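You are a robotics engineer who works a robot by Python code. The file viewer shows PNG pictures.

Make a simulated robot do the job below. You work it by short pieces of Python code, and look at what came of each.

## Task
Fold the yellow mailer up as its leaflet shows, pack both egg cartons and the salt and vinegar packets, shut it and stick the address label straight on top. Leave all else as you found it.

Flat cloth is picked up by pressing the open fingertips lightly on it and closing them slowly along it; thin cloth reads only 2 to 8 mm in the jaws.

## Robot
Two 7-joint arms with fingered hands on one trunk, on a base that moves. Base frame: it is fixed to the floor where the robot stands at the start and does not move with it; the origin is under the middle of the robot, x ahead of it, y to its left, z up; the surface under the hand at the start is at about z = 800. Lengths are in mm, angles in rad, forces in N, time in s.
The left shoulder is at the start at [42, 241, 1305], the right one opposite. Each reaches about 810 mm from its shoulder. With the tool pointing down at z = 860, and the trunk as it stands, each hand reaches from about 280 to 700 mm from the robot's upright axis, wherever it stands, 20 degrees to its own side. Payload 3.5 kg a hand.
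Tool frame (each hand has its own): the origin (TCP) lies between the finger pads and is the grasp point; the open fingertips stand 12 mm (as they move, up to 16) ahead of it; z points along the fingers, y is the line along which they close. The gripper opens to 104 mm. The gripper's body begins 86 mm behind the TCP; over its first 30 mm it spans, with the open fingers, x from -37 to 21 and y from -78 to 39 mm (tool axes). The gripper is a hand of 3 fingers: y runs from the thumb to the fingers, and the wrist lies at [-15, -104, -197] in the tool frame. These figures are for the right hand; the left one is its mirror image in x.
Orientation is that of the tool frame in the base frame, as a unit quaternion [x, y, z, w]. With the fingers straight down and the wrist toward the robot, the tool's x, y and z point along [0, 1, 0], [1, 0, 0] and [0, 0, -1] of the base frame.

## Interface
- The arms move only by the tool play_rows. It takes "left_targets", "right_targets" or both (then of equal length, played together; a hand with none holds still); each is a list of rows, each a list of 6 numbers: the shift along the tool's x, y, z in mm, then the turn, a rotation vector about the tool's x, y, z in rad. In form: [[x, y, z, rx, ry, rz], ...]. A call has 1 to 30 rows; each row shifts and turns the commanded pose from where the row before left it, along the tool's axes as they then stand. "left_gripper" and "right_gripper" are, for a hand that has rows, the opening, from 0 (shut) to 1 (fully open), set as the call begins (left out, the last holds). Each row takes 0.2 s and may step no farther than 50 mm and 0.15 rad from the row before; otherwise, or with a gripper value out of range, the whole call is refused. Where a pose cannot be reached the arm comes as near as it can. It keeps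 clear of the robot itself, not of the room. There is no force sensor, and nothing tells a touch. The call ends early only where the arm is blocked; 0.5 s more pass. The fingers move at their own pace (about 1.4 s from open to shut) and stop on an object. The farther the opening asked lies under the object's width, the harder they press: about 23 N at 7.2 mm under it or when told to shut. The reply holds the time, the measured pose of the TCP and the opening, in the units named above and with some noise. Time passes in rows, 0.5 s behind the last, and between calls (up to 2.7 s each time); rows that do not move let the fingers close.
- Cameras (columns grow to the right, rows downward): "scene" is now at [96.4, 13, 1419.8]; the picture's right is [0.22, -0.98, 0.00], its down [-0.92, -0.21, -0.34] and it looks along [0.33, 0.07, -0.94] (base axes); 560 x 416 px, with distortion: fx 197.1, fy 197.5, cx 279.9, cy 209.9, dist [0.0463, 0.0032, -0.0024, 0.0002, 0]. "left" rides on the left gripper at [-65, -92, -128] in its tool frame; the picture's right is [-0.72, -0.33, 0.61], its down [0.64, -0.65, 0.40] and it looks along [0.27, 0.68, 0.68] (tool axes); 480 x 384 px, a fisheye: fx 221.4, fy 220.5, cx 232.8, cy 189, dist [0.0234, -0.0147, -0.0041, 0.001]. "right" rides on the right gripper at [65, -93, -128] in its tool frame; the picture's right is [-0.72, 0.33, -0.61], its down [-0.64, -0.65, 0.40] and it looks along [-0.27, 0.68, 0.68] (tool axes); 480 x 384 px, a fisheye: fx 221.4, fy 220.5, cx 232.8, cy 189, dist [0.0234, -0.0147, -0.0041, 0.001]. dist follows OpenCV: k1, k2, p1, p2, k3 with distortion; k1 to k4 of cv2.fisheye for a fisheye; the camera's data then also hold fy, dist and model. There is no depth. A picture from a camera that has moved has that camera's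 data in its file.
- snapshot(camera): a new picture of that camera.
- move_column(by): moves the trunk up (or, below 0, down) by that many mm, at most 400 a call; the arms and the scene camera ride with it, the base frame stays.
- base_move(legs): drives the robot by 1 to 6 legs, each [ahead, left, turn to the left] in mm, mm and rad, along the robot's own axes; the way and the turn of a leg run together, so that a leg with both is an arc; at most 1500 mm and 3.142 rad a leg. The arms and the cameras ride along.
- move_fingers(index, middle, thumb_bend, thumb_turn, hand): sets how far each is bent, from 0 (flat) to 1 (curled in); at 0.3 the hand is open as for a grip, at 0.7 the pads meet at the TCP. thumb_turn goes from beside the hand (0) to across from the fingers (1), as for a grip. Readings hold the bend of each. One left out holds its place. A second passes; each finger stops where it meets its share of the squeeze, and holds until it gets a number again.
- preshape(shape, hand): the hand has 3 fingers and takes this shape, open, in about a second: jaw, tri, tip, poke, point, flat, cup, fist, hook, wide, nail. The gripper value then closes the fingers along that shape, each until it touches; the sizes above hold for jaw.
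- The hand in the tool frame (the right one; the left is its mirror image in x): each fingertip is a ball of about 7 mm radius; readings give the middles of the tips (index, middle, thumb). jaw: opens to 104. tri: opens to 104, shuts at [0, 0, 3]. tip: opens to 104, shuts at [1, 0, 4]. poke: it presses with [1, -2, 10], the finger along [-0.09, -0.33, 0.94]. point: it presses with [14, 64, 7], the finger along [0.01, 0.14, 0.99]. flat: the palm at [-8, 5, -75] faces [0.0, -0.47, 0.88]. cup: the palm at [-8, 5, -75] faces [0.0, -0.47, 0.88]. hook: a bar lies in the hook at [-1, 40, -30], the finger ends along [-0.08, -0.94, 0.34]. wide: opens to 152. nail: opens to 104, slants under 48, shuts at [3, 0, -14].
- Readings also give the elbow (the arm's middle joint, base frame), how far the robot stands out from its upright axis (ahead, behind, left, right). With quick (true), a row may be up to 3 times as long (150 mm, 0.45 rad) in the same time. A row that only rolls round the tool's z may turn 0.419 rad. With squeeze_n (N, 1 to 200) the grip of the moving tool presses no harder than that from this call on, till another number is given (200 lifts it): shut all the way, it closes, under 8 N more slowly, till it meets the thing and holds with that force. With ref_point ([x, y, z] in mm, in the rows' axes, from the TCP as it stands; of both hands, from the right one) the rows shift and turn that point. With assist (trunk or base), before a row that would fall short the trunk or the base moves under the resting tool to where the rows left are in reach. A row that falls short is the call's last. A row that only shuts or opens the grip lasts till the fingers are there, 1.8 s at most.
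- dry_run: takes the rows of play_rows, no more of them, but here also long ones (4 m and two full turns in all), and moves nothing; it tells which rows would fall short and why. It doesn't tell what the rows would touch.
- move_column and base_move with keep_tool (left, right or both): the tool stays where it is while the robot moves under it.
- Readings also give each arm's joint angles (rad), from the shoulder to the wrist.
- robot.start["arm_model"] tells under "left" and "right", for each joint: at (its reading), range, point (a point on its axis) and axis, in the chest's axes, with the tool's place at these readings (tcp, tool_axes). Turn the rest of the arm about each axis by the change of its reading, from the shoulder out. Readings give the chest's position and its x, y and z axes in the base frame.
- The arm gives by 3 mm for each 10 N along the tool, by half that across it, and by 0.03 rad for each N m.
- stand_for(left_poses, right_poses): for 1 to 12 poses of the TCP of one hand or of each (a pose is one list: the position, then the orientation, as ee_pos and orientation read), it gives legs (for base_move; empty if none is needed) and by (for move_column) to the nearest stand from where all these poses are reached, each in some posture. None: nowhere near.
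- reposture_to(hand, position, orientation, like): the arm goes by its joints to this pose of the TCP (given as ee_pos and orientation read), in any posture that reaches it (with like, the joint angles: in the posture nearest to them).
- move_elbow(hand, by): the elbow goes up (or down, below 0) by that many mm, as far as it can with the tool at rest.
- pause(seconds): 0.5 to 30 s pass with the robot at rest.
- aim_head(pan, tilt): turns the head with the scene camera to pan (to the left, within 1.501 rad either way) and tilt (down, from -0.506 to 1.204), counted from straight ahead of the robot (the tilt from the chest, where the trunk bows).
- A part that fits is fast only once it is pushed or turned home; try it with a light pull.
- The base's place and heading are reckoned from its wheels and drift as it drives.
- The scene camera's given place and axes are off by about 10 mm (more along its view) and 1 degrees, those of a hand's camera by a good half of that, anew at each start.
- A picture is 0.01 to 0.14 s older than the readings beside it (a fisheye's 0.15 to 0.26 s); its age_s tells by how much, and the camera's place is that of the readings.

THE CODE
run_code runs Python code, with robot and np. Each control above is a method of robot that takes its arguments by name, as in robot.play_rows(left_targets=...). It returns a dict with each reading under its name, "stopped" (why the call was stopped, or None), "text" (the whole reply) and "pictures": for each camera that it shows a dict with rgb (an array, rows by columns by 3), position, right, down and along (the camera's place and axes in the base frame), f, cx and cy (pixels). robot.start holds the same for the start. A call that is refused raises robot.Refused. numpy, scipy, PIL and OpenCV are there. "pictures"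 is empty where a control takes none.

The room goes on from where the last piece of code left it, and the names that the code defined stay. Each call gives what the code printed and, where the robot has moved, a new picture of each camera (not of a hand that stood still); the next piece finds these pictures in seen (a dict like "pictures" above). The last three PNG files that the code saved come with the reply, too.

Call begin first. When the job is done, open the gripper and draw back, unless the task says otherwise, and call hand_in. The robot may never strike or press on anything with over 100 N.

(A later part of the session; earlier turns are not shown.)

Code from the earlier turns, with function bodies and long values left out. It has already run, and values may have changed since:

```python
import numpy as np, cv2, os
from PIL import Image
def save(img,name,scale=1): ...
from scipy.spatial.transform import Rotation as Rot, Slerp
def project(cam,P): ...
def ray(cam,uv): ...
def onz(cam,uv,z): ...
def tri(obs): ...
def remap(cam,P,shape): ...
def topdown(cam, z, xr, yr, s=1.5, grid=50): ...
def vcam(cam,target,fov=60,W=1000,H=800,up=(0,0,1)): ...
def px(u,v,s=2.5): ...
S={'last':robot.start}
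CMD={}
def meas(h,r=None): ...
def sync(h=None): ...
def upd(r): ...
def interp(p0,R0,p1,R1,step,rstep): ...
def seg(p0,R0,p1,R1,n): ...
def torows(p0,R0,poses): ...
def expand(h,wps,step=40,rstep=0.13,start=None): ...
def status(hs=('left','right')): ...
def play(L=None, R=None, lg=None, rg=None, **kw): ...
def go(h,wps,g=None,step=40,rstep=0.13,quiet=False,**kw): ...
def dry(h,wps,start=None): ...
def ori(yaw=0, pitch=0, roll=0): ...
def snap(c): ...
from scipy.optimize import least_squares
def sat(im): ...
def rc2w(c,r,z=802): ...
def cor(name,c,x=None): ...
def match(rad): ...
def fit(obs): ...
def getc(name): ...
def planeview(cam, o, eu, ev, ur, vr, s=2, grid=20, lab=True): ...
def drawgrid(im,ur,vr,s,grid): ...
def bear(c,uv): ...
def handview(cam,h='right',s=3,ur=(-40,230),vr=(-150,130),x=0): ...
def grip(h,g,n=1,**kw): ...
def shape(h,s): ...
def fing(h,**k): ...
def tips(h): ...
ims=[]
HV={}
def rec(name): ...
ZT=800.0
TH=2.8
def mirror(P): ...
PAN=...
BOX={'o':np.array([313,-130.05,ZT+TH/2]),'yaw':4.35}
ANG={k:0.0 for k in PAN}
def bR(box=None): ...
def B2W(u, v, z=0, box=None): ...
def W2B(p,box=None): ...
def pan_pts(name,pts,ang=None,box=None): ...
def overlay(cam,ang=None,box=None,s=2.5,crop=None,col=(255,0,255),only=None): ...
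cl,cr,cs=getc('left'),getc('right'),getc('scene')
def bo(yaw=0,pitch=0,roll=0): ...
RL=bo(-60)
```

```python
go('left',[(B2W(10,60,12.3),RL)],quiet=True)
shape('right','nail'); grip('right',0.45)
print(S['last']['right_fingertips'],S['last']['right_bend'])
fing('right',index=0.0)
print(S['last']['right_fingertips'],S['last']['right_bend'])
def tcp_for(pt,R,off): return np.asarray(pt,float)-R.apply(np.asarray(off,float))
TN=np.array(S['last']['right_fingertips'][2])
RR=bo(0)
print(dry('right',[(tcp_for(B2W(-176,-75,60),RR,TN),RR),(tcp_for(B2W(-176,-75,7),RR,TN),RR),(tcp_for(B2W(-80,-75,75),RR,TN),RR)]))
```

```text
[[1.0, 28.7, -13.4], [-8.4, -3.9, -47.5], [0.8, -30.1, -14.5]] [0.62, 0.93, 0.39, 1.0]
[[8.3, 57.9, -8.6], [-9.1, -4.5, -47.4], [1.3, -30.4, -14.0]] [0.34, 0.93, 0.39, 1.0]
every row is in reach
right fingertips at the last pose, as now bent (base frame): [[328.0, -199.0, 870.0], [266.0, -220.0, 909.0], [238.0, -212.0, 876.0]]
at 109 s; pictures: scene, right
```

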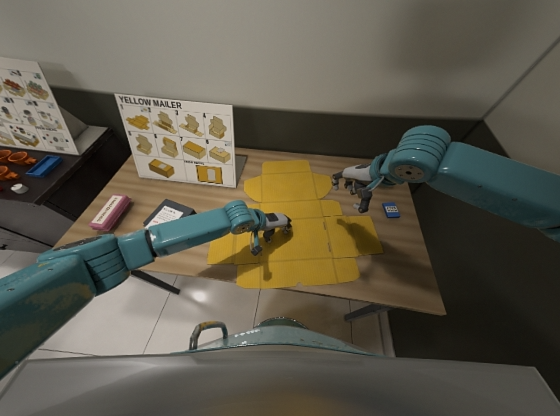

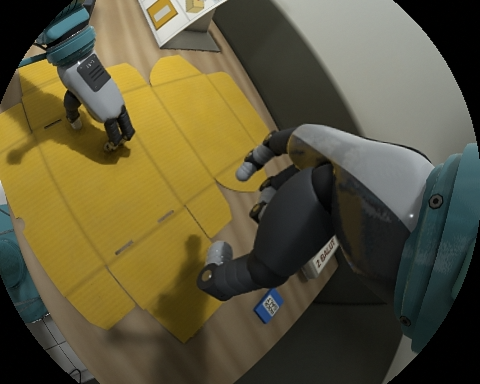

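```python
upd(robot.pause(seconds=1))
print(S['last']['right_fingertips'],S['last']['right_bend'])
go('right',[(tcp_for(B2W(-178,-75,70),RR,TN),RR),(tcp_for(B2W(-178,-75,22),RR,TN),RR,15)])
print(S['last']['right_fingertips'],[W2B(t) for t in tips('right')])
robot.pause(seconds=0.5)
cl,cr=getc('left'),getc('right')
save(overlay(cl),'a.png');save(overlay(cr),'b.png')
```

```text
[[9.7, 83.1, -15.7], [-9.1, -4.5, -47.4], [1.3, -30.4, -14.0]] [0.13, 0.93, 0.39, 1.0]
right pos [ 169.2 -218.3  808.6] err [-2.4 -1.   0.6] rot err 0.003 w 113.0 j [0.412, 0.737, -1.468, 2.094, -0.227, -1.299, 1.48]
[[11.2, 96.6, -25.4], [-9.1, -4.5, -47.4], [1.3, -30.4, -14.0]] [array([-53.5, -65.6,  34. ]), array([-154.6,  -86.1,   56. ]), array([-180.5,  -75.8,   22.6])]
at 113 s; pictures: scene, right, a.png, b.png
```

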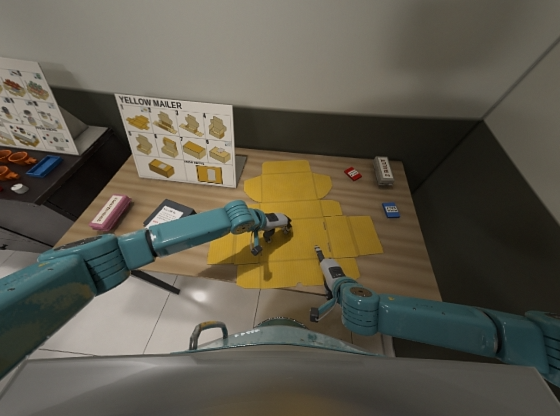

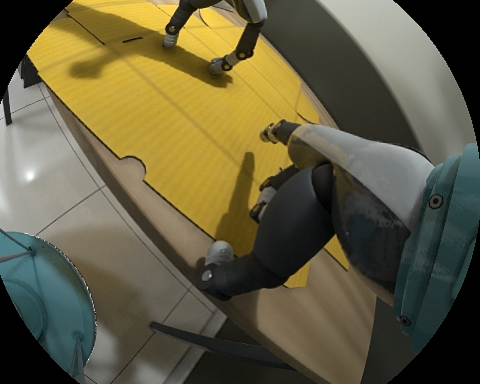

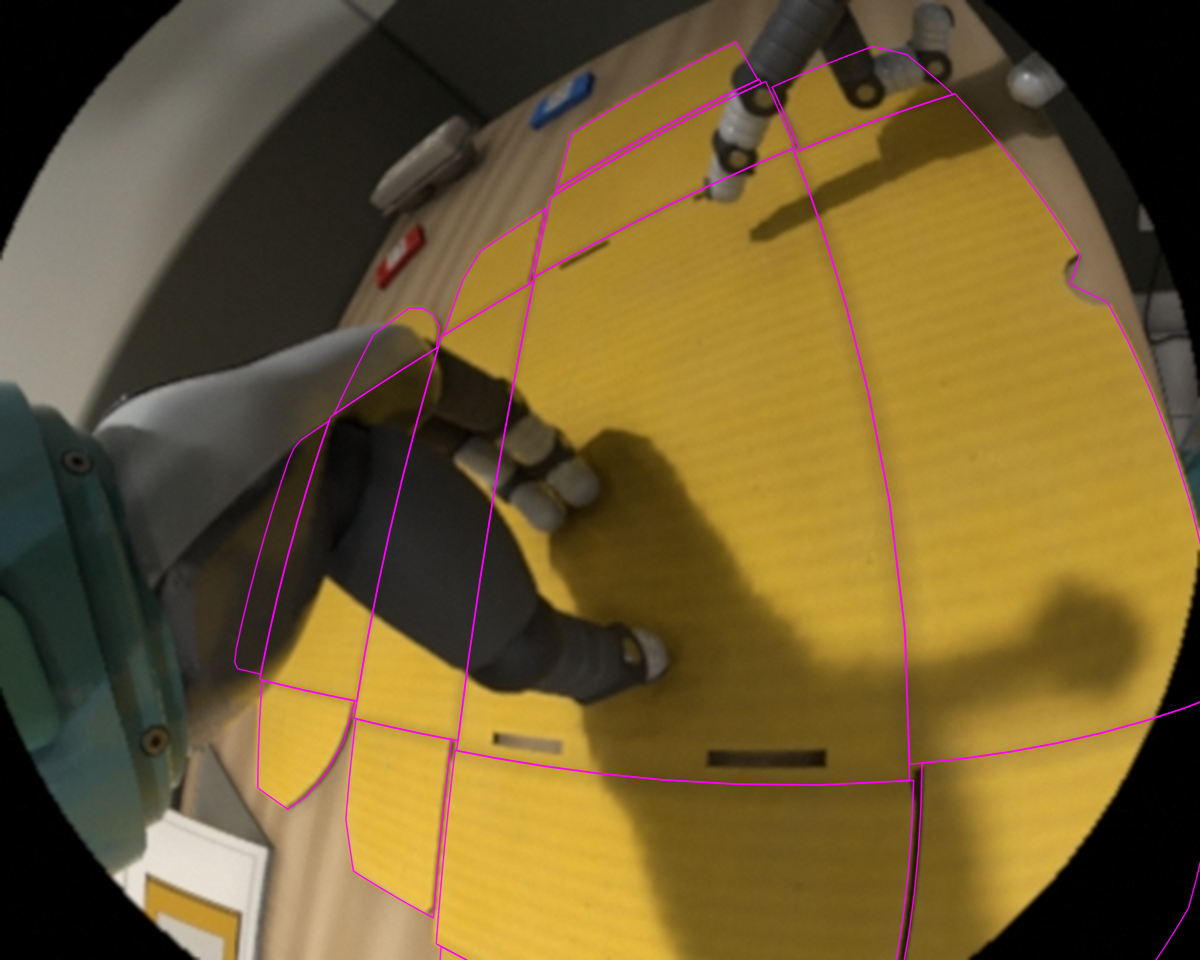

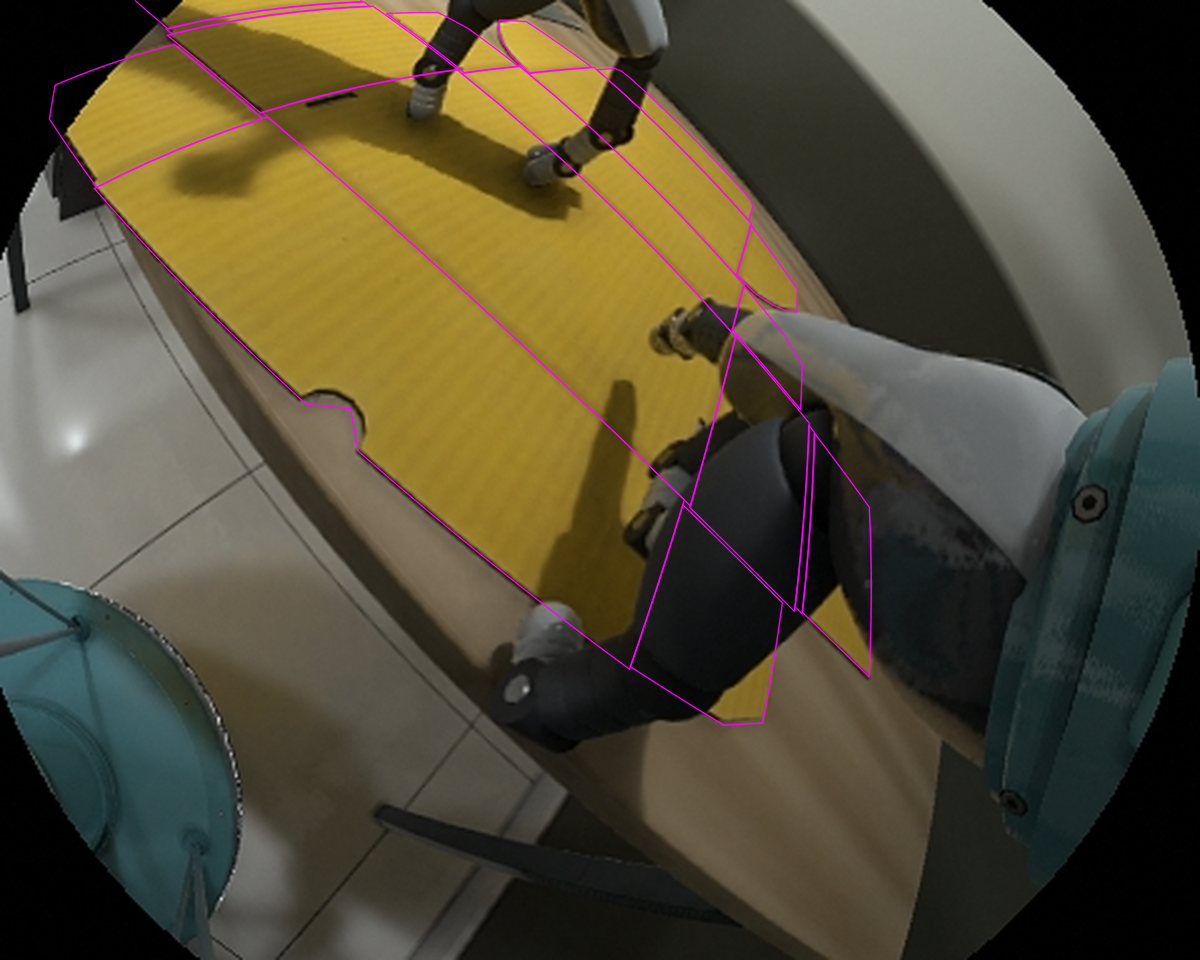

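```python
def tipgo(h,pts,R,off,step=10,quiet=True,**kw):
    return go(h,[(tcp_for(B2W(*p),R,off),R) for p in pts],step=step,quiet=quiet,**kw)
tipgo('right',[(-176,-75,13)],RR,TN,step=5)
for z in (11,9.5,8,7,6):
    tipgo('right',[(-176,-75,z)],RR,TN)
    print(z,W2B(tips('right')[2]),S['last']['right_fingertips'][2],'%.4f'%(CMD['right'][1].inv()*meas('right')[1]).magnitude())
```

```text
11 [-176.8  -77.    12. ] [1.3, -30.4, -14.0] 0.0060
9.5 [-176.8  -75.1   11.5] [1.3, -30.4, -14.0] 0.0060
8 [-176.4  -75.6    9.4] [1.3, -30.4, -14.0] 0.0060
7 [-177.6  -76.     8.2] [1.3, -30.4, -14.0] 0.0060
6 [-178.5  -78.     8.2] [-0.9, -31.3, -14.2] 0.0049
at 117 s; pictures: scene, right
```

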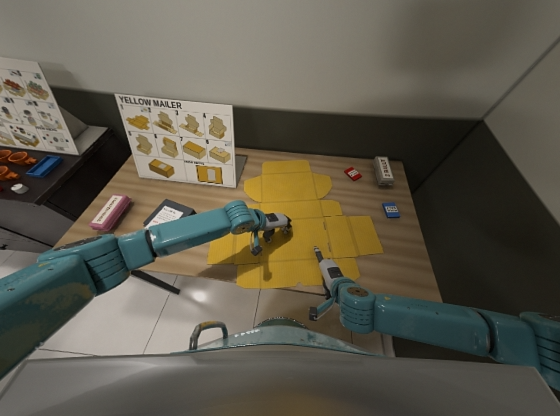

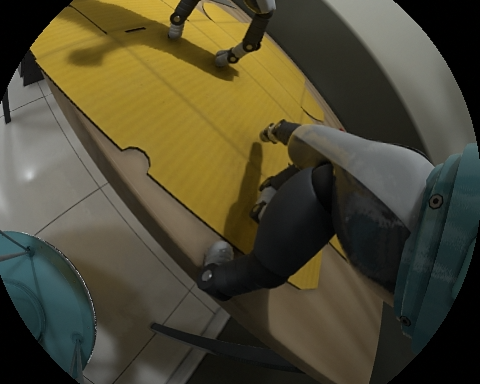

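```python
tipgo('right',[(-176,-75,6.5)],RR,TN)
ims=[]
for u in (-168,-164,-160):
    tipgo('right',[(u,-75,6.5)],RR,TN,step=2)
    print(u,W2B(tips('right')[2]),S['last']['right_fingertips'][2],W2B(meas('left')[0]))
    ims.append(overlay(getc('right'),s=3,crop=(100,130,330,330)))
save(np.hstack(ims),'a.png')
```

```text
-168 [-168.4  -78.4    8.9] [-0.9, -31.3, -14.2] [11.  59.  15.1]
-164 [-168.4  -77.3    9.4] [0.1, -32.5, -14.7] [11.  59.1 15.5]
-160 [-162.5  -78.2    9.7] [0.1, -32.5, -14.7] [11.5 59.1 15.6]
at 120 s; pictures: scene, right
```

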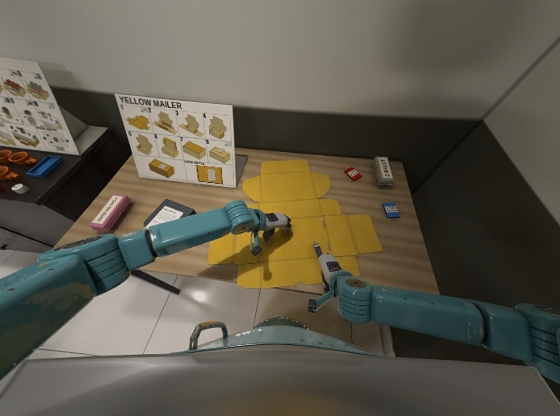

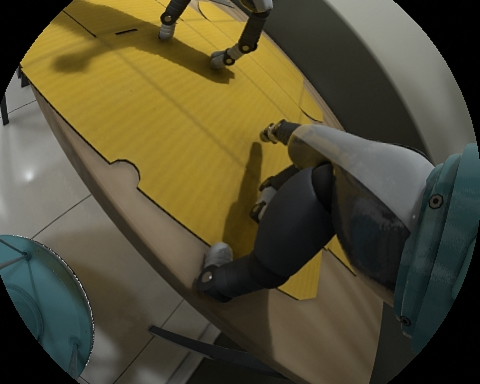

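View /workdir/runs/start0/a.png

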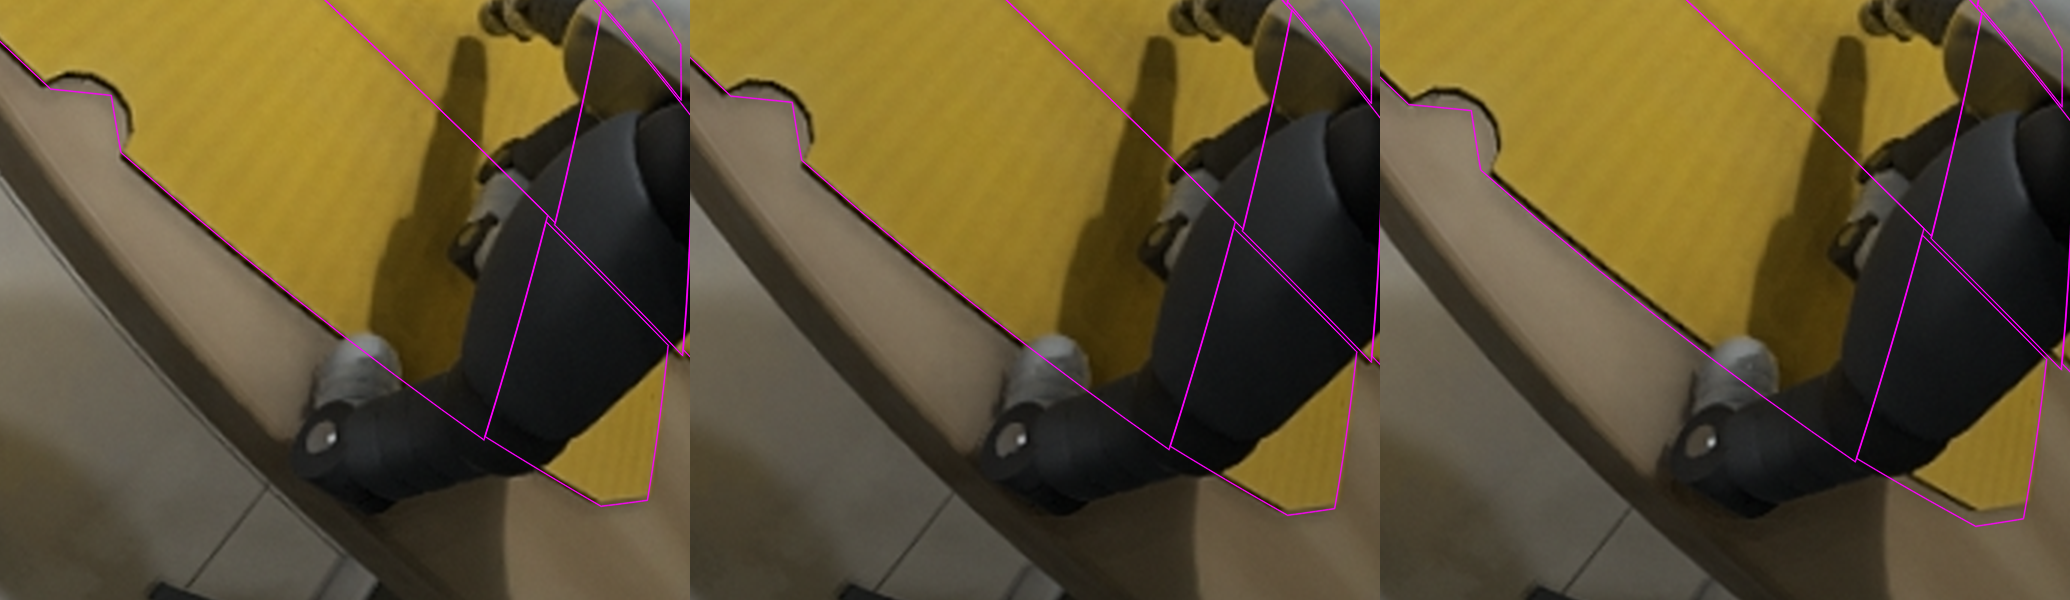

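```python
ims=[]
for u,z in ((-160,11),(-159,16),(-156,26)):
    tipgo('right',[(u,-75,z)],RR,TN,step=2.5)
    print(u,W2B(tips('right')[2]),S['last']['right_fingertips'][2],W2B(meas('left')[0]))
    ims.append(overlay(getc('right'),s=2.8,crop=(100,130,330,330)))
save(np.hstack(ims),'a.png')
```

```text
-160 [-162.7  -78.2   12.1] [0.1, -32.5, -14.7] [10.7 60.3 14.2]
-159 [-160.8  -77.2   17.4] [0.1, -32.5, -14.7] [11.5 59.2 15. ]
-156 [-159.7  -77.    28.2] [0.1, -32.5, -14.7] [12.  59.6 14.9]
at 124 s; pictures: scene, right, a.png
```

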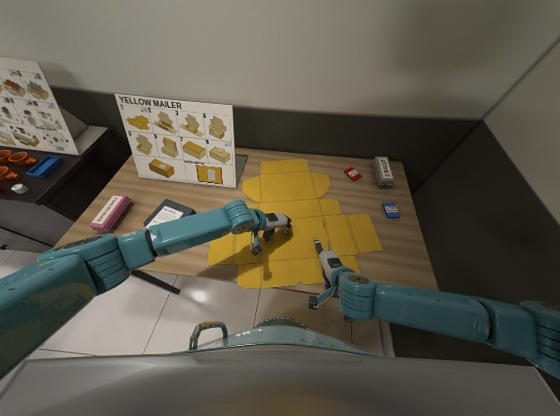

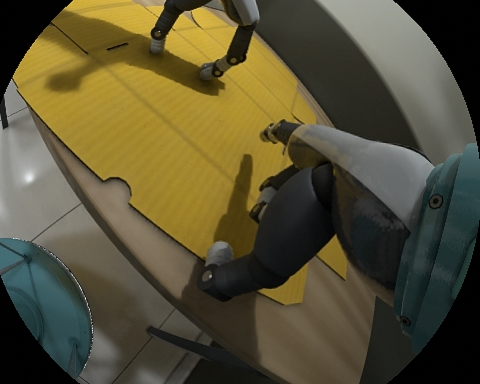

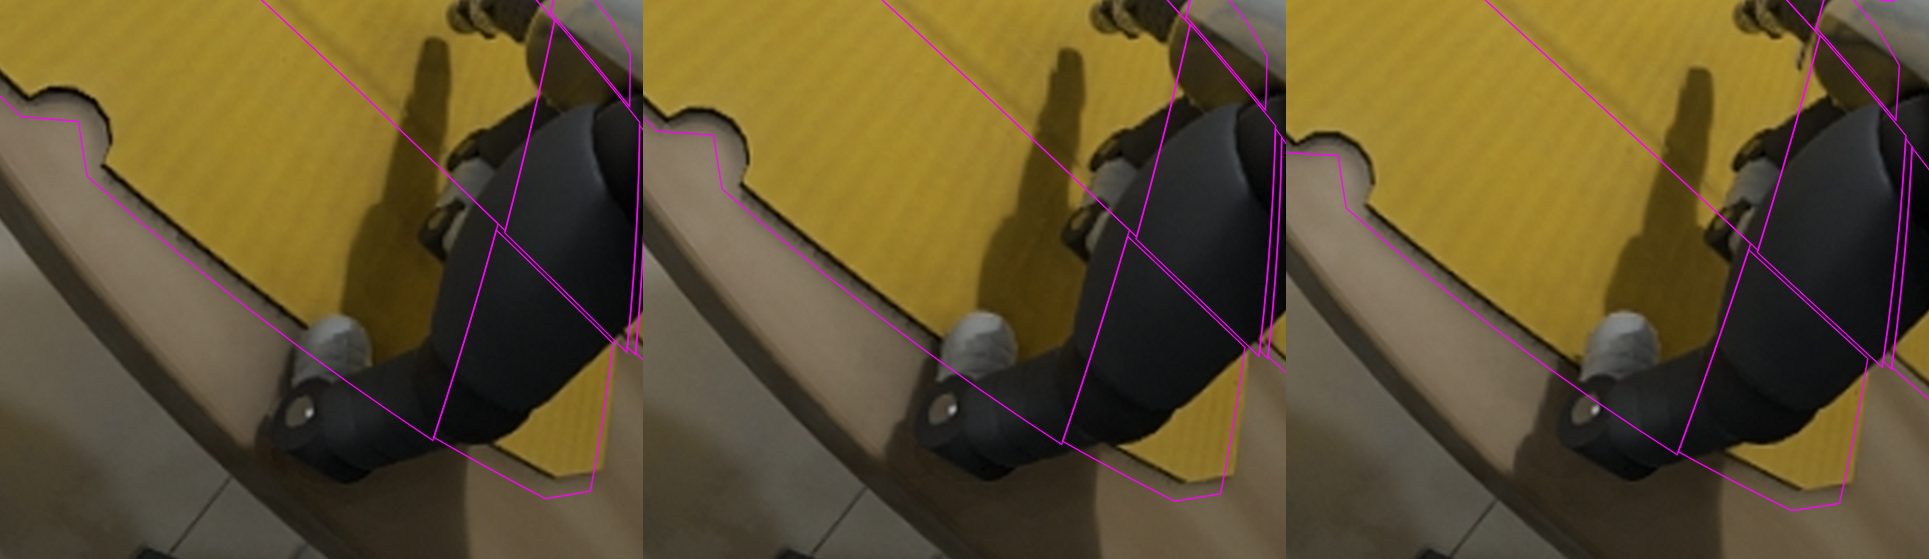

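```python
def outline_segs(names):
    segs=[]
    E={'F':[((-162,-118),(-162,-14)),((-162,14),(-162,118))],'T':[((394,-88),(394,88)),((322,107),(376,107)),((322,-107),(376,-107))]}
    for sn,sg in (('L',1),('R',-1)):
        E['eF'+sn]=[((-86,196*sg),(-143,196*sg))]
        E['eB'+sn]=[((88,196*sg),(143,196*sg)),((158.3,170*sg),(160.5,130*sg))]
        E['I'+sn]=[((-20,294*sg),(20,294*sg)),((75.8,220*sg),(73.2,290*sg)),((-75.8,220*sg),(-73.2,290*sg))]
        E['d'+sn]=[((234,186*sg),(282,186*sg)),((287,180*sg),(308,117*sg))]
    for k in names:
        cen=np.mean(PAN[k][2],0)
        for a,b in E.get(k,[]):
            a=np.array(a,float);b=np.array(b,float);t=(b-a)/np.linalg.norm(b-a);n=np.array([-t[1],t[0]])
            if n@((a+b)/2-cen)<0:n=-n
            for s in np.linspace(0,1,max(2,int(np.linalg.norm(b-a)/8))): segs.append((k,a+(b-a)*s,n))
    return segs
def fitflat(cams,names,rng=10,it=3):
    segs=outline_segs(names)
    for itn in range(it):
        A=[];b=[]
        ts=np.arange(-rng,rng+.01,0.25)
        for cam in cams:
            sm=sat(cam['rgb']); br=cam['rgb'][...,0].astype(np.float32); 
            for k,p,n in segs:
                Q=pan_pts(k,[(*(p+n*t),TH/2) for t in ts]); uv=project(cam,Q).astype(np.float32)
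                if (uv<2).any() or (uv[:,0]>sm.shape[1]-3).any() or (uv[:,1]>sm.shape[0]-3).any(): continue
                pr=cv2.remap(sm,uv[None,:,0],uv[None,:,1],cv2.INTER_LINEAR)[0]; bb=cv2.remap(br,uv[None,:,0],uv[None,:,1],cv2.INTER_LINEAR)[0]
                if pr[:4].min()<0.7 or pr[-4:].max()>0.4 or bb[:4].min()<70 or bb[-4:].min()<60: continue
                mid=(pr[:4].mean()+pr[-4:].mean())/2
                cr=np.where((pr[:-1]>=mid)&(pr[1:]<mid))[0]
                if len(cr)!=1: continue
                i=cr[0];t=ts[i]+0.25*(pr[i]-mid)/(pr[i]-pr[i+1])
                w=min(1,np.linalg.norm(uv[-1]-uv[0])/(2*rng)*1.5)
                A.append(np.array([n[0],n[1],-p[1]*n[0]+p[0]*n[1],1])*w);b.append(t*w)
        A=np.array(A);b=np.array(b)
        s=least_squares(lambda x:np.r_[A@x-b,x[3]*1.0],np.zeros(4),loss='soft_l1',f_scale=0.5,x_scale=[1,1,.005,1])
        BOX['o']=BOX['o']+bR().apply([s.x[0],s.x[1],0]);BOX['yaw']+=np.degrees(s.x[2])
    print('fit n',len(b),'rms %.2f'%np.sqrt(np.mean(s.fun**2)),'bias %.2f'%s.x[3],BOX['o'],'yaw %.2f'%BOX['yaw'])
tipgo('right',[(-180,-75,60),(-150,-150,130)],RR,TN,step=30)
fing('right',index=0.93)
go('left',[(B2W(10,60,40),RL),(B2W(10,100,110),RL)],quiet=True)
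robot.pause(seconds=1.0)
cl,cr,cs=getc('left'),getc('right'),getc('scene')
fitflat([cl,cr,cs],list(PAN))
save(overlay(cr),'b.png')
```

```text
fit n 328 rms 0.59 bias -0.05 [ 315.2 -128.7  801.4] yaw 5.41
at 129 s; pictures: scene, right, left, b.png
```

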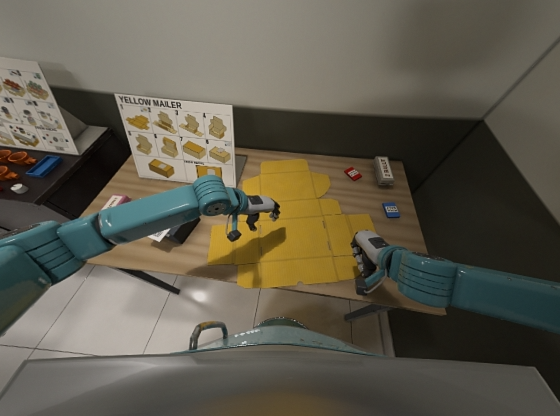

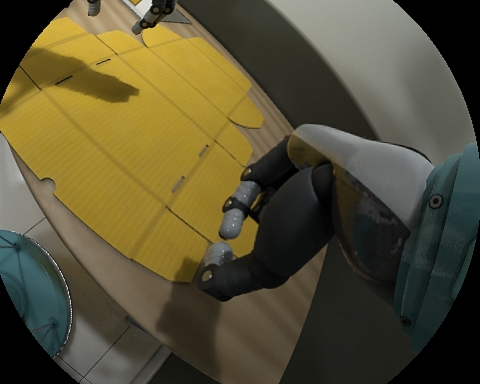

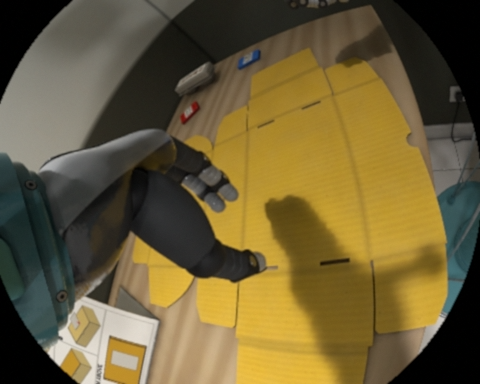

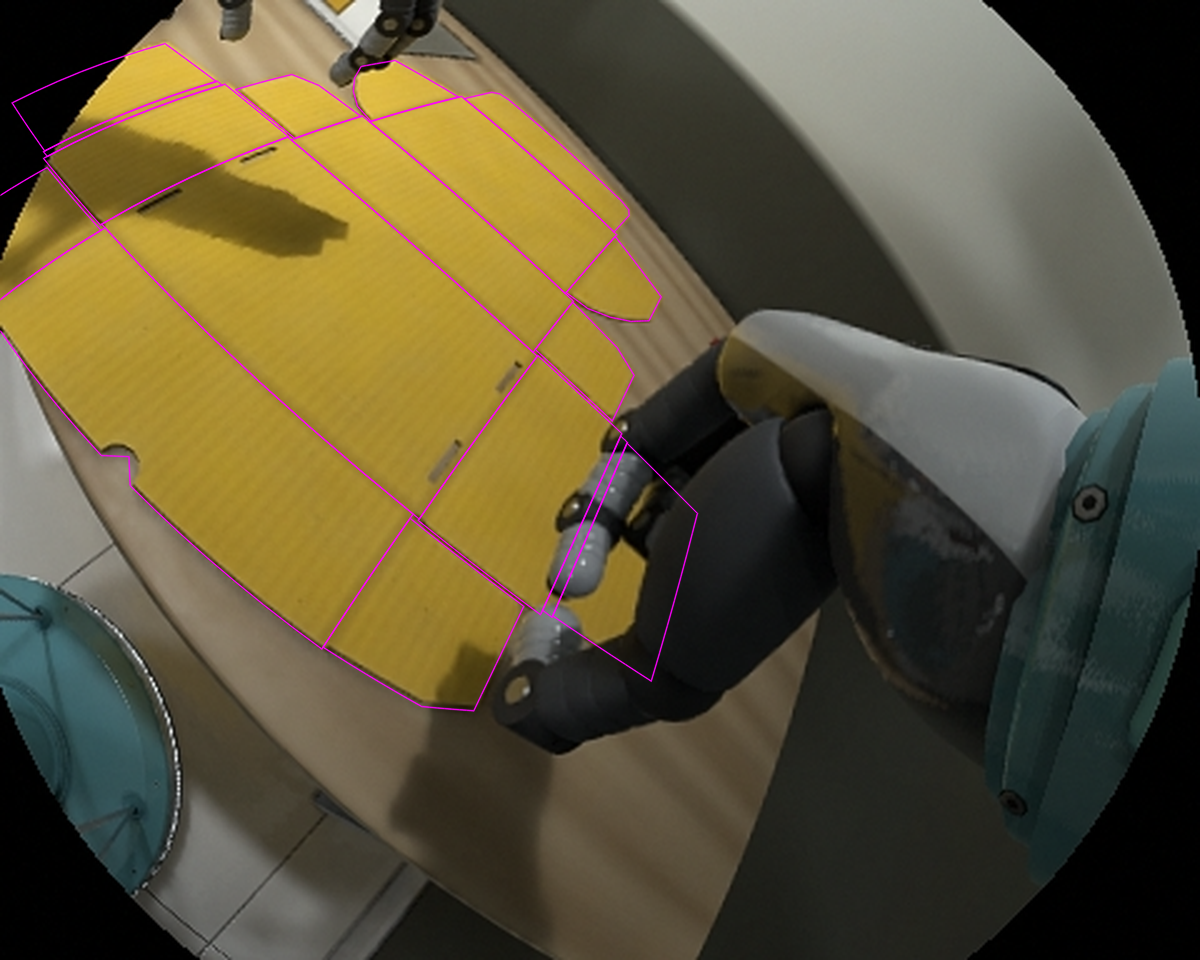

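```python
upd(robot.pause(seconds=0.5))
print(S['last']['right_fingertips'],S['last']['right_bend'])
fing('right',index=1.0); upd(robot.pause(seconds=1))
print(S['last']['right_fingertips'],S['last']['right_bend'])
```

```text
[[4.1, -17.2, -30.3], [-9.1, -4.5, -47.4], [0.1, -32.5, -14.7]] [0.86, 0.93, 0.38, 1.0]
[[4.7, -5.3, -57.6], [-9.1, -4.5, -47.4], [0.1, -32.5, -14.7]] [0.99, 0.93, 0.38, 1.0]
at 132 s; pictures: scene, right
```

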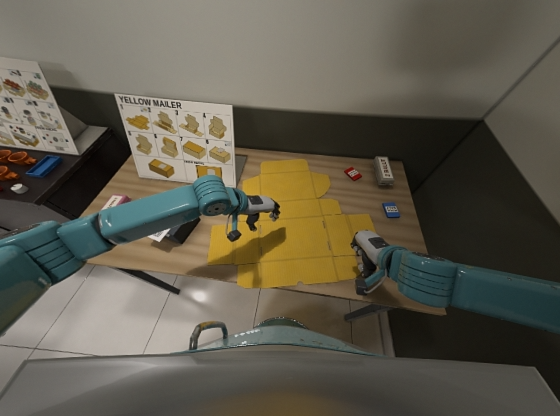

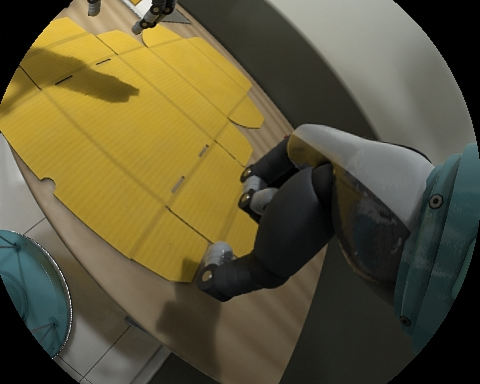

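```python
grip('left',0.8)
RL=bo(-75)
go('left',[(B2W(45,0,50),RL),(B2W(45,0,20),RL,15),(B2W(45,0,11.5),RL,4)])
RR=bo(0); TN=np.array(S['last']['right_fingertips'][2])
V0=-50
tipgo('right',[(-178,-90,60),(-178,V0,25)],RR,TN,step=30)
tipgo('right',[(-176,V0,12),(-175,V0,7)],RR,TN,step=4)
print(W2B(tips('right')[2]))
tipgo('right',[(-164,V0,7)],RR,TN,step=2)
print(W2B(tips('right')[2]))
def arcF(th,R=79): 
    t=np.radians(th); return (-79-R*np.cos(t)-6.4,V0,1.4+R*np.sin(t)+6.0)
ims=[overlay(getc('right'),s=2.8,crop=(100,130,330,330))]
for a0,a1 in ((2,10),(12,25)):
    tipgo('right',[arcF(t) for t in np.arange(a0,a1+.1,2.0)],RR,TN)
    print(W2B(tips('right')[2]),S['last']['right_fingertips'][2],W2B(meas('left')[0]))
    ims.append(overlay(getc('right'),s=2.8,crop=(100,130,330,330)))
save(np.hstack(ims),'a.png')
```

```text
left pos [ 360.7 -125.6  814.4] err [ 0.7 -1.1  2.9] rot err 0.008 w 82.2 j [0.913, 0.14, -1.375, 1.016, 1.213, -0.665, -0.483]
[-175.  -50.    8.]
[-165.2  -51.2    5.6]
[-161.8  -50.8   22.4] [1.4, -31.6, -13.9] [46.1 -1.8 14.2]
[-155.1  -50.7   40.1] [1.4, -31.6, -13.9] [45.  -2.2 15. ]
at 144 s; pictures: scene, right, left, a.png
```

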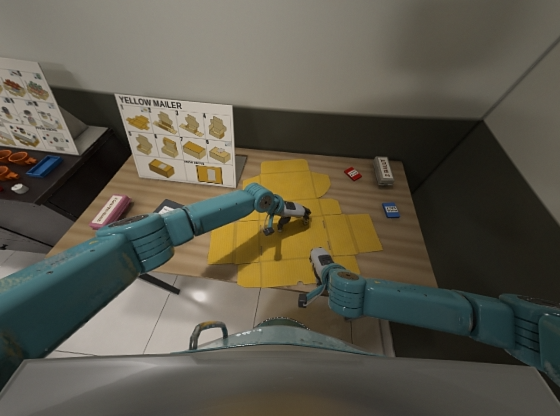

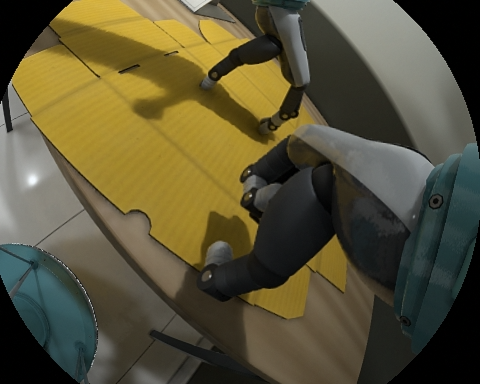

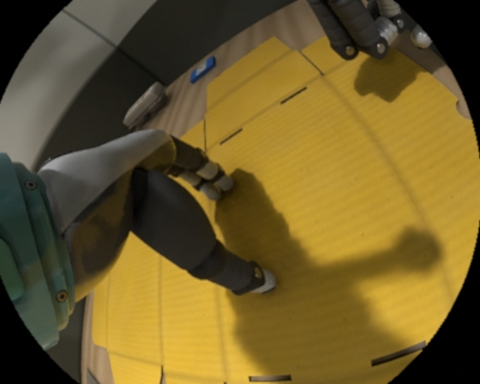

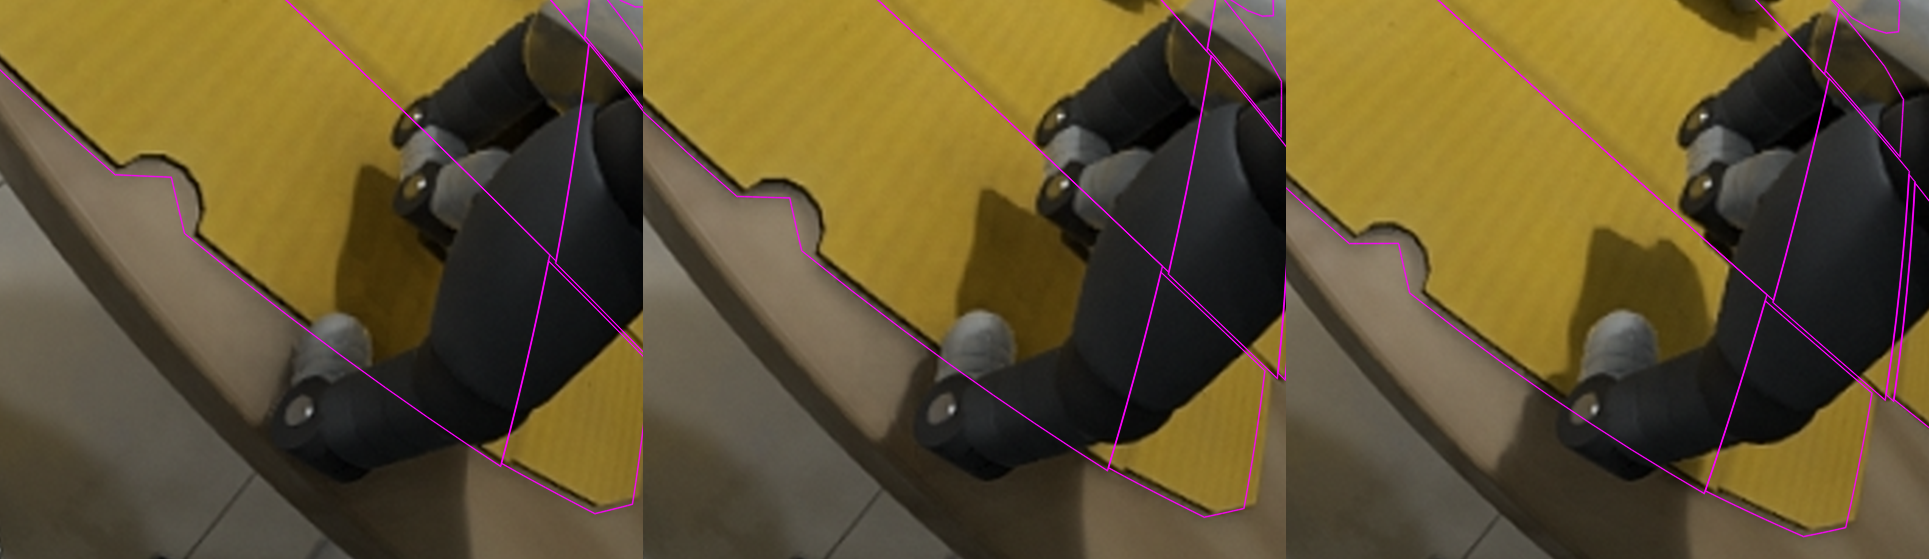

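```python
go('left',[(B2W(45,0,60),RL),(B2W(60,80,110),bo(-60,20))],quiet=True)
pc=getc('left')
tgt=pc['position']+85*ray(pc,(350,200))[0]
print(pc['position'],tgt,W2B(tgt),ray(pc,(350,200)))
print(dry('right',[(tcp_for(tgt,RR,TN),RR)]))
```

```text
[237.9  32.5 995.7] [265.1 -19.6 934.3] [-39.6 113.3 134.3] [[ 0.3 -0.6 -0.7]]
every row is in reach
right fingertips at the last pose, as now bent (base frame): [[291.0, -13.0, 979.0], [294.0, -27.0, 968.0], [265.0, -20.0, 935.0]]
at 146 s; pictures: scene, left
```

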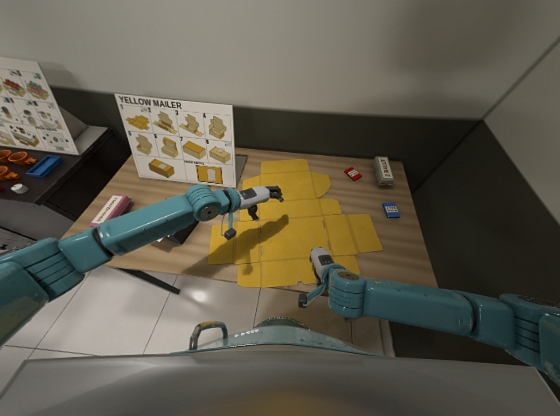

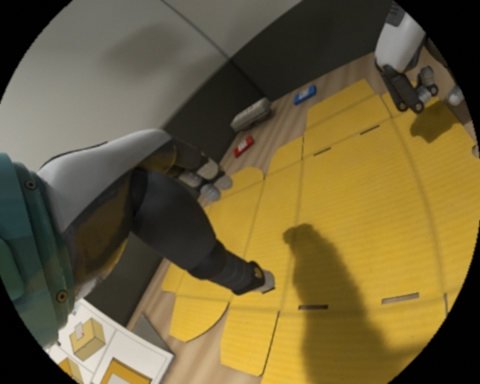

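```python
d=ray(pc,(345,75))[0]; tgt=pc['position']+85*d; print(d,tgt)
def keypts(h,p,R):
    sx=1 if h=='right' else -1
    K={'cam':(65*sx,-93,-128),'camarm':(40*sx,-100,-170),'wrist':(-15*sx,-104,-197),'cuff':(-8*sx,-60,-135),'knuck':(0,35,-82),'tcp':(0,0,0),'thumb':(0,-45,-40)}
    return {k:p+R.apply(v) for k,v in K.items()}
def clear(pl,pr,n=3):
    a=keypts('left',*pl);b=keypts('right',*pr)
    return sorted([(round(float(np.linalg.norm(a[i]-b[j]))),i,j) for i in a for j in b])[:n]
RR2=bo(0)
print(clear(CMD['left'],(tcp_for(tgt,RR2,TN),RR2)))
```

```text
[ 0.1 -0.9 -0.3] [249.6 -46.6 966.9]
[(64, 'knuck', 'knuck'), (73, 'thumb', 'tcp'), (74, 'cam', 'thumb')]
at 146 s; pictures: none, as the robot has not moved
```

```python
go('left',[(B2W(75,110,110),bo(-45,25))],quiet=True)
pc=getc('left'); d=ray(pc,(385,85))[0]; tgt=pc['position']+100*d; print(d,tgt,pc['position'])
cc=clear(CMD['left'],(tcp_for(tgt,RR2,TN),RR2)); print(cc)
if cc[0][0]>80:
    go('right',[(tcp_for(tgt+np.array([0,-100,0]),RR2,TN),RR2),(tcp_for(tgt,RR2,TN),RR2,20)])
    robot.pause(seconds=0.6); c=getc('left')
    save(handview(c,s=12,ur=(-10,45),vr=(-70,0),x=1),'a.png')
```

```text
[ 0.3 -0.9 -0.4] [254.  -56.7 946.4] [227.8  32.3 983.8]
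[(70, 'knuck', 'knuck'), (81, 'camarm', 'cam'), (86, 'cam', 'thumb')]
at 147 s; pictures: scene, left
```

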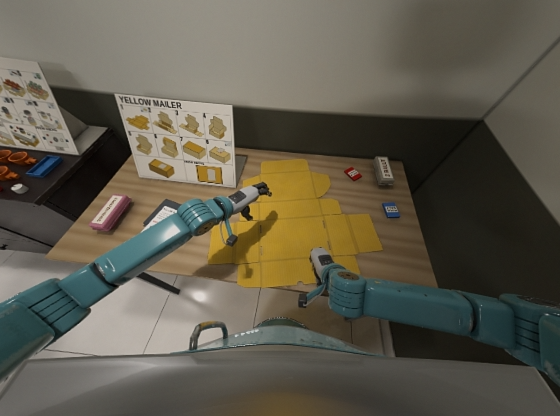

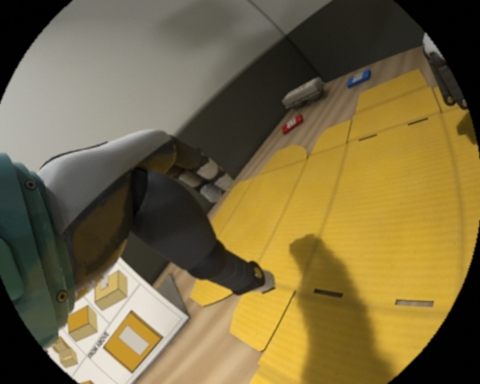

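```python
RR2=bo(0,0,28)
cc=clear(CMD['left'],(tcp_for(tgt,RR2,TN),RR2)); print(cc)
if cc[0][0]>80:
    go('right',[(tcp_for(tgt+np.array([0,-100,0]),RR2,TN),RR2),(tcp_for(tgt,RR2,TN),RR2,20)])
    robot.pause(seconds=0.6); c=getc('left')
    save(handview(c,s=12,ur=(-10,55),vr=(-70,10),x=1),'a.png')
```

```text
[(87, 'thumb', 'tcp'), (89, 'knuck', 'knuck'), (98, 'cam', 'thumb')]
right pos [286.4 -48.5 934.6] err [ 0.7 -1.6  1.3] rot err 0.002 w 35.9 j [0.693, 0.438, -1.248, 1.965, 0.237, -1.112, 1.466]
at 150 s; pictures: scene, right, a.png
```

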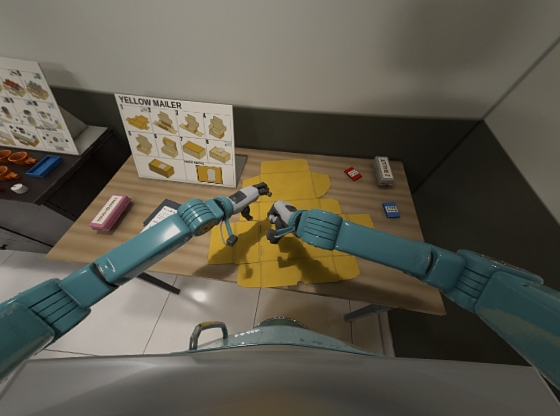

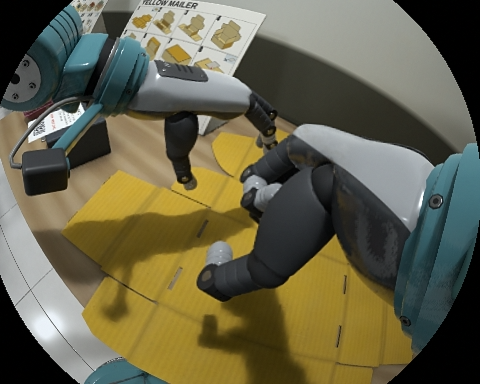

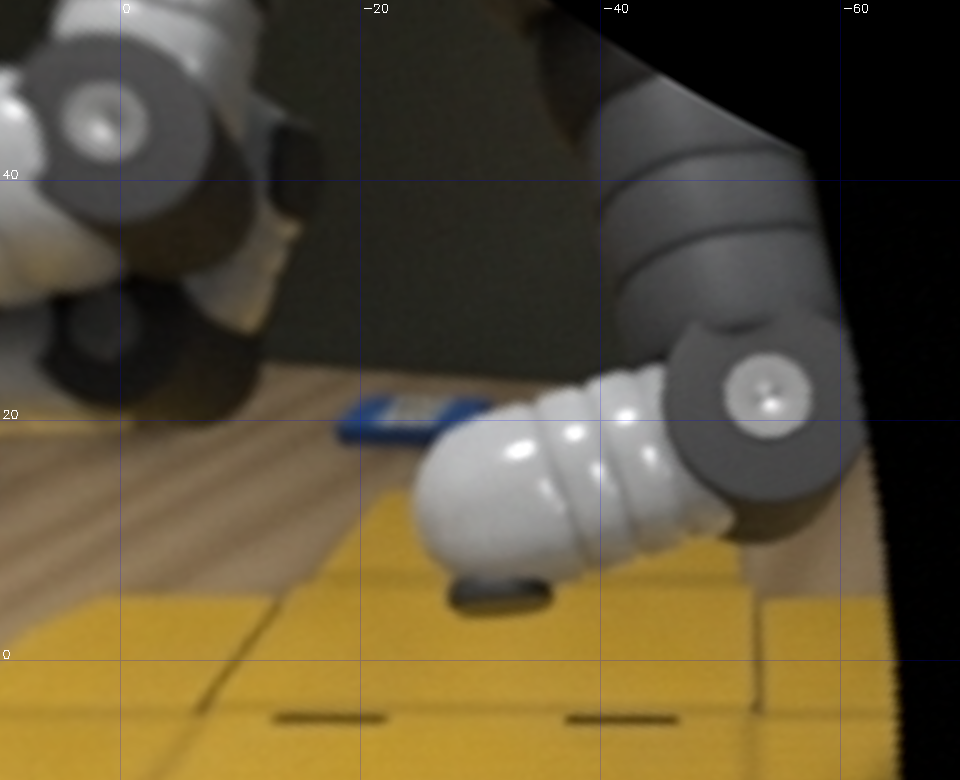

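```python
go('right',[(B2W(0,-90,120),bo(30))],quiet=True)
shape('right','jaw'); grip('right',0.5); grip('left',0.5)
RL=bo(-30);RR=bo(30)
def go2(wl,wr,step=40,rstep=0.13,quiet=False,lg=None,rg=None,**kw):
    # waypoint lists of equal length, played in step
    (pl,Rl),(pr,Rr)=CMD['left'],CMD['right'];L=[];R=[]
    for a,b in zip(wl,wr):
        st=a[2] if len(a)>2 else step
        al=np.array(a[0],float) if a[0] is not None else pl; ar=np.array(b[0],float) if b[0] is not None else pr
        Al=a[1] if a[1] is not None else Rl; Ar=b[1] if b[1] is not None else Rr
        n=max(interp(pl,Rl,al,Al,st,rstep),interp(pr,Rr,ar,Ar,st,rstep))
        L+=seg(pl,Rl,al,Al,n);R+=seg(pr,Rr,ar,Ar,n);pl,Rl,pr,Rr=al,Al,ar,Ar
    ok=play(L=L,R=R,lg=lg,rg=rg,**kw)
    if not quiet: status()
    return ok
print(clear((B2W(10,90,12),RL),(B2W(10,-90,12),RR)))
go2([(B2W(10,90,60),RL),(B2W(10,90,22),RL,15),(B2W(10,90,12),RL,4)],[(B2W(10,-90,60),RR),(B2W(10,-90,22),RR),(B2W(10,-90,12),RR)])
NB={'o':BOX['o']+np.array([-36,5,0]),'yaw':1.0}
Rz=Rot.from_euler('z',NB['yaw']-BOX['yaw'],degrees=True)
go2([(B2W(10,90,12,NB),Rz*RL,5)],[(B2W(10,-90,12,NB),Rz*RR)])
go2([(B2W(10,90,30,NB),None,8),(B2W(10,130,110,NB),None)],[(B2W(10,-90,30,NB),None),(B2W(10,-130,110,NB),None)],quiet=True)
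BOX.update(NB)
robot.pause(seconds=0.5)
cl,cr,cs=getc('left'),getc('right'),getc('scene')
fitflat([cl,cr,cs],list(PAN))
save(overlay(cs,s=5,crop=(170,140,420,320)),'c.png')
```

```text
[(145, 'knuck', 'knuck'), (160, 'cam', 'cam'), (180, 'tcp', 'tcp')]
left pos [317.1 -39.  815.3] err [ 0.5 -0.8  3.3] rot err 0.003 w 51.3 j [0.368, 0.284, -0.873, 1.618, 0.126, -1.018, 0.492]
right pos [ 332.8 -216.7  814.4] err [-0.8  0.7  2.4] rot err 0.002 w 51.7 j [0.841, 0.686, -1.477, 1.611, 0.511, -0.635, 0.665]
left pos [288.8 -35.4 815.4] err [ 1.2 -1.9  3.4] rot err 0.002 w 51.7 j [0.319, 0.351, -0.895, 1.719, 0.15, -1.011, 0.456]
right pos [ 290.8 -214.5  814.5] err [ 0.1 -1.   2.5] rot err 0.002 w 53.3 j [0.721, 0.735, -1.426, 1.785, 0.304, -0.77, 0.853]
fit n 23 rms 1.09 bias -0.84 [ 274.1 -130.1  801.4] yaw 3.87
at 162 s; pictures: scene, right, left, c.png
```

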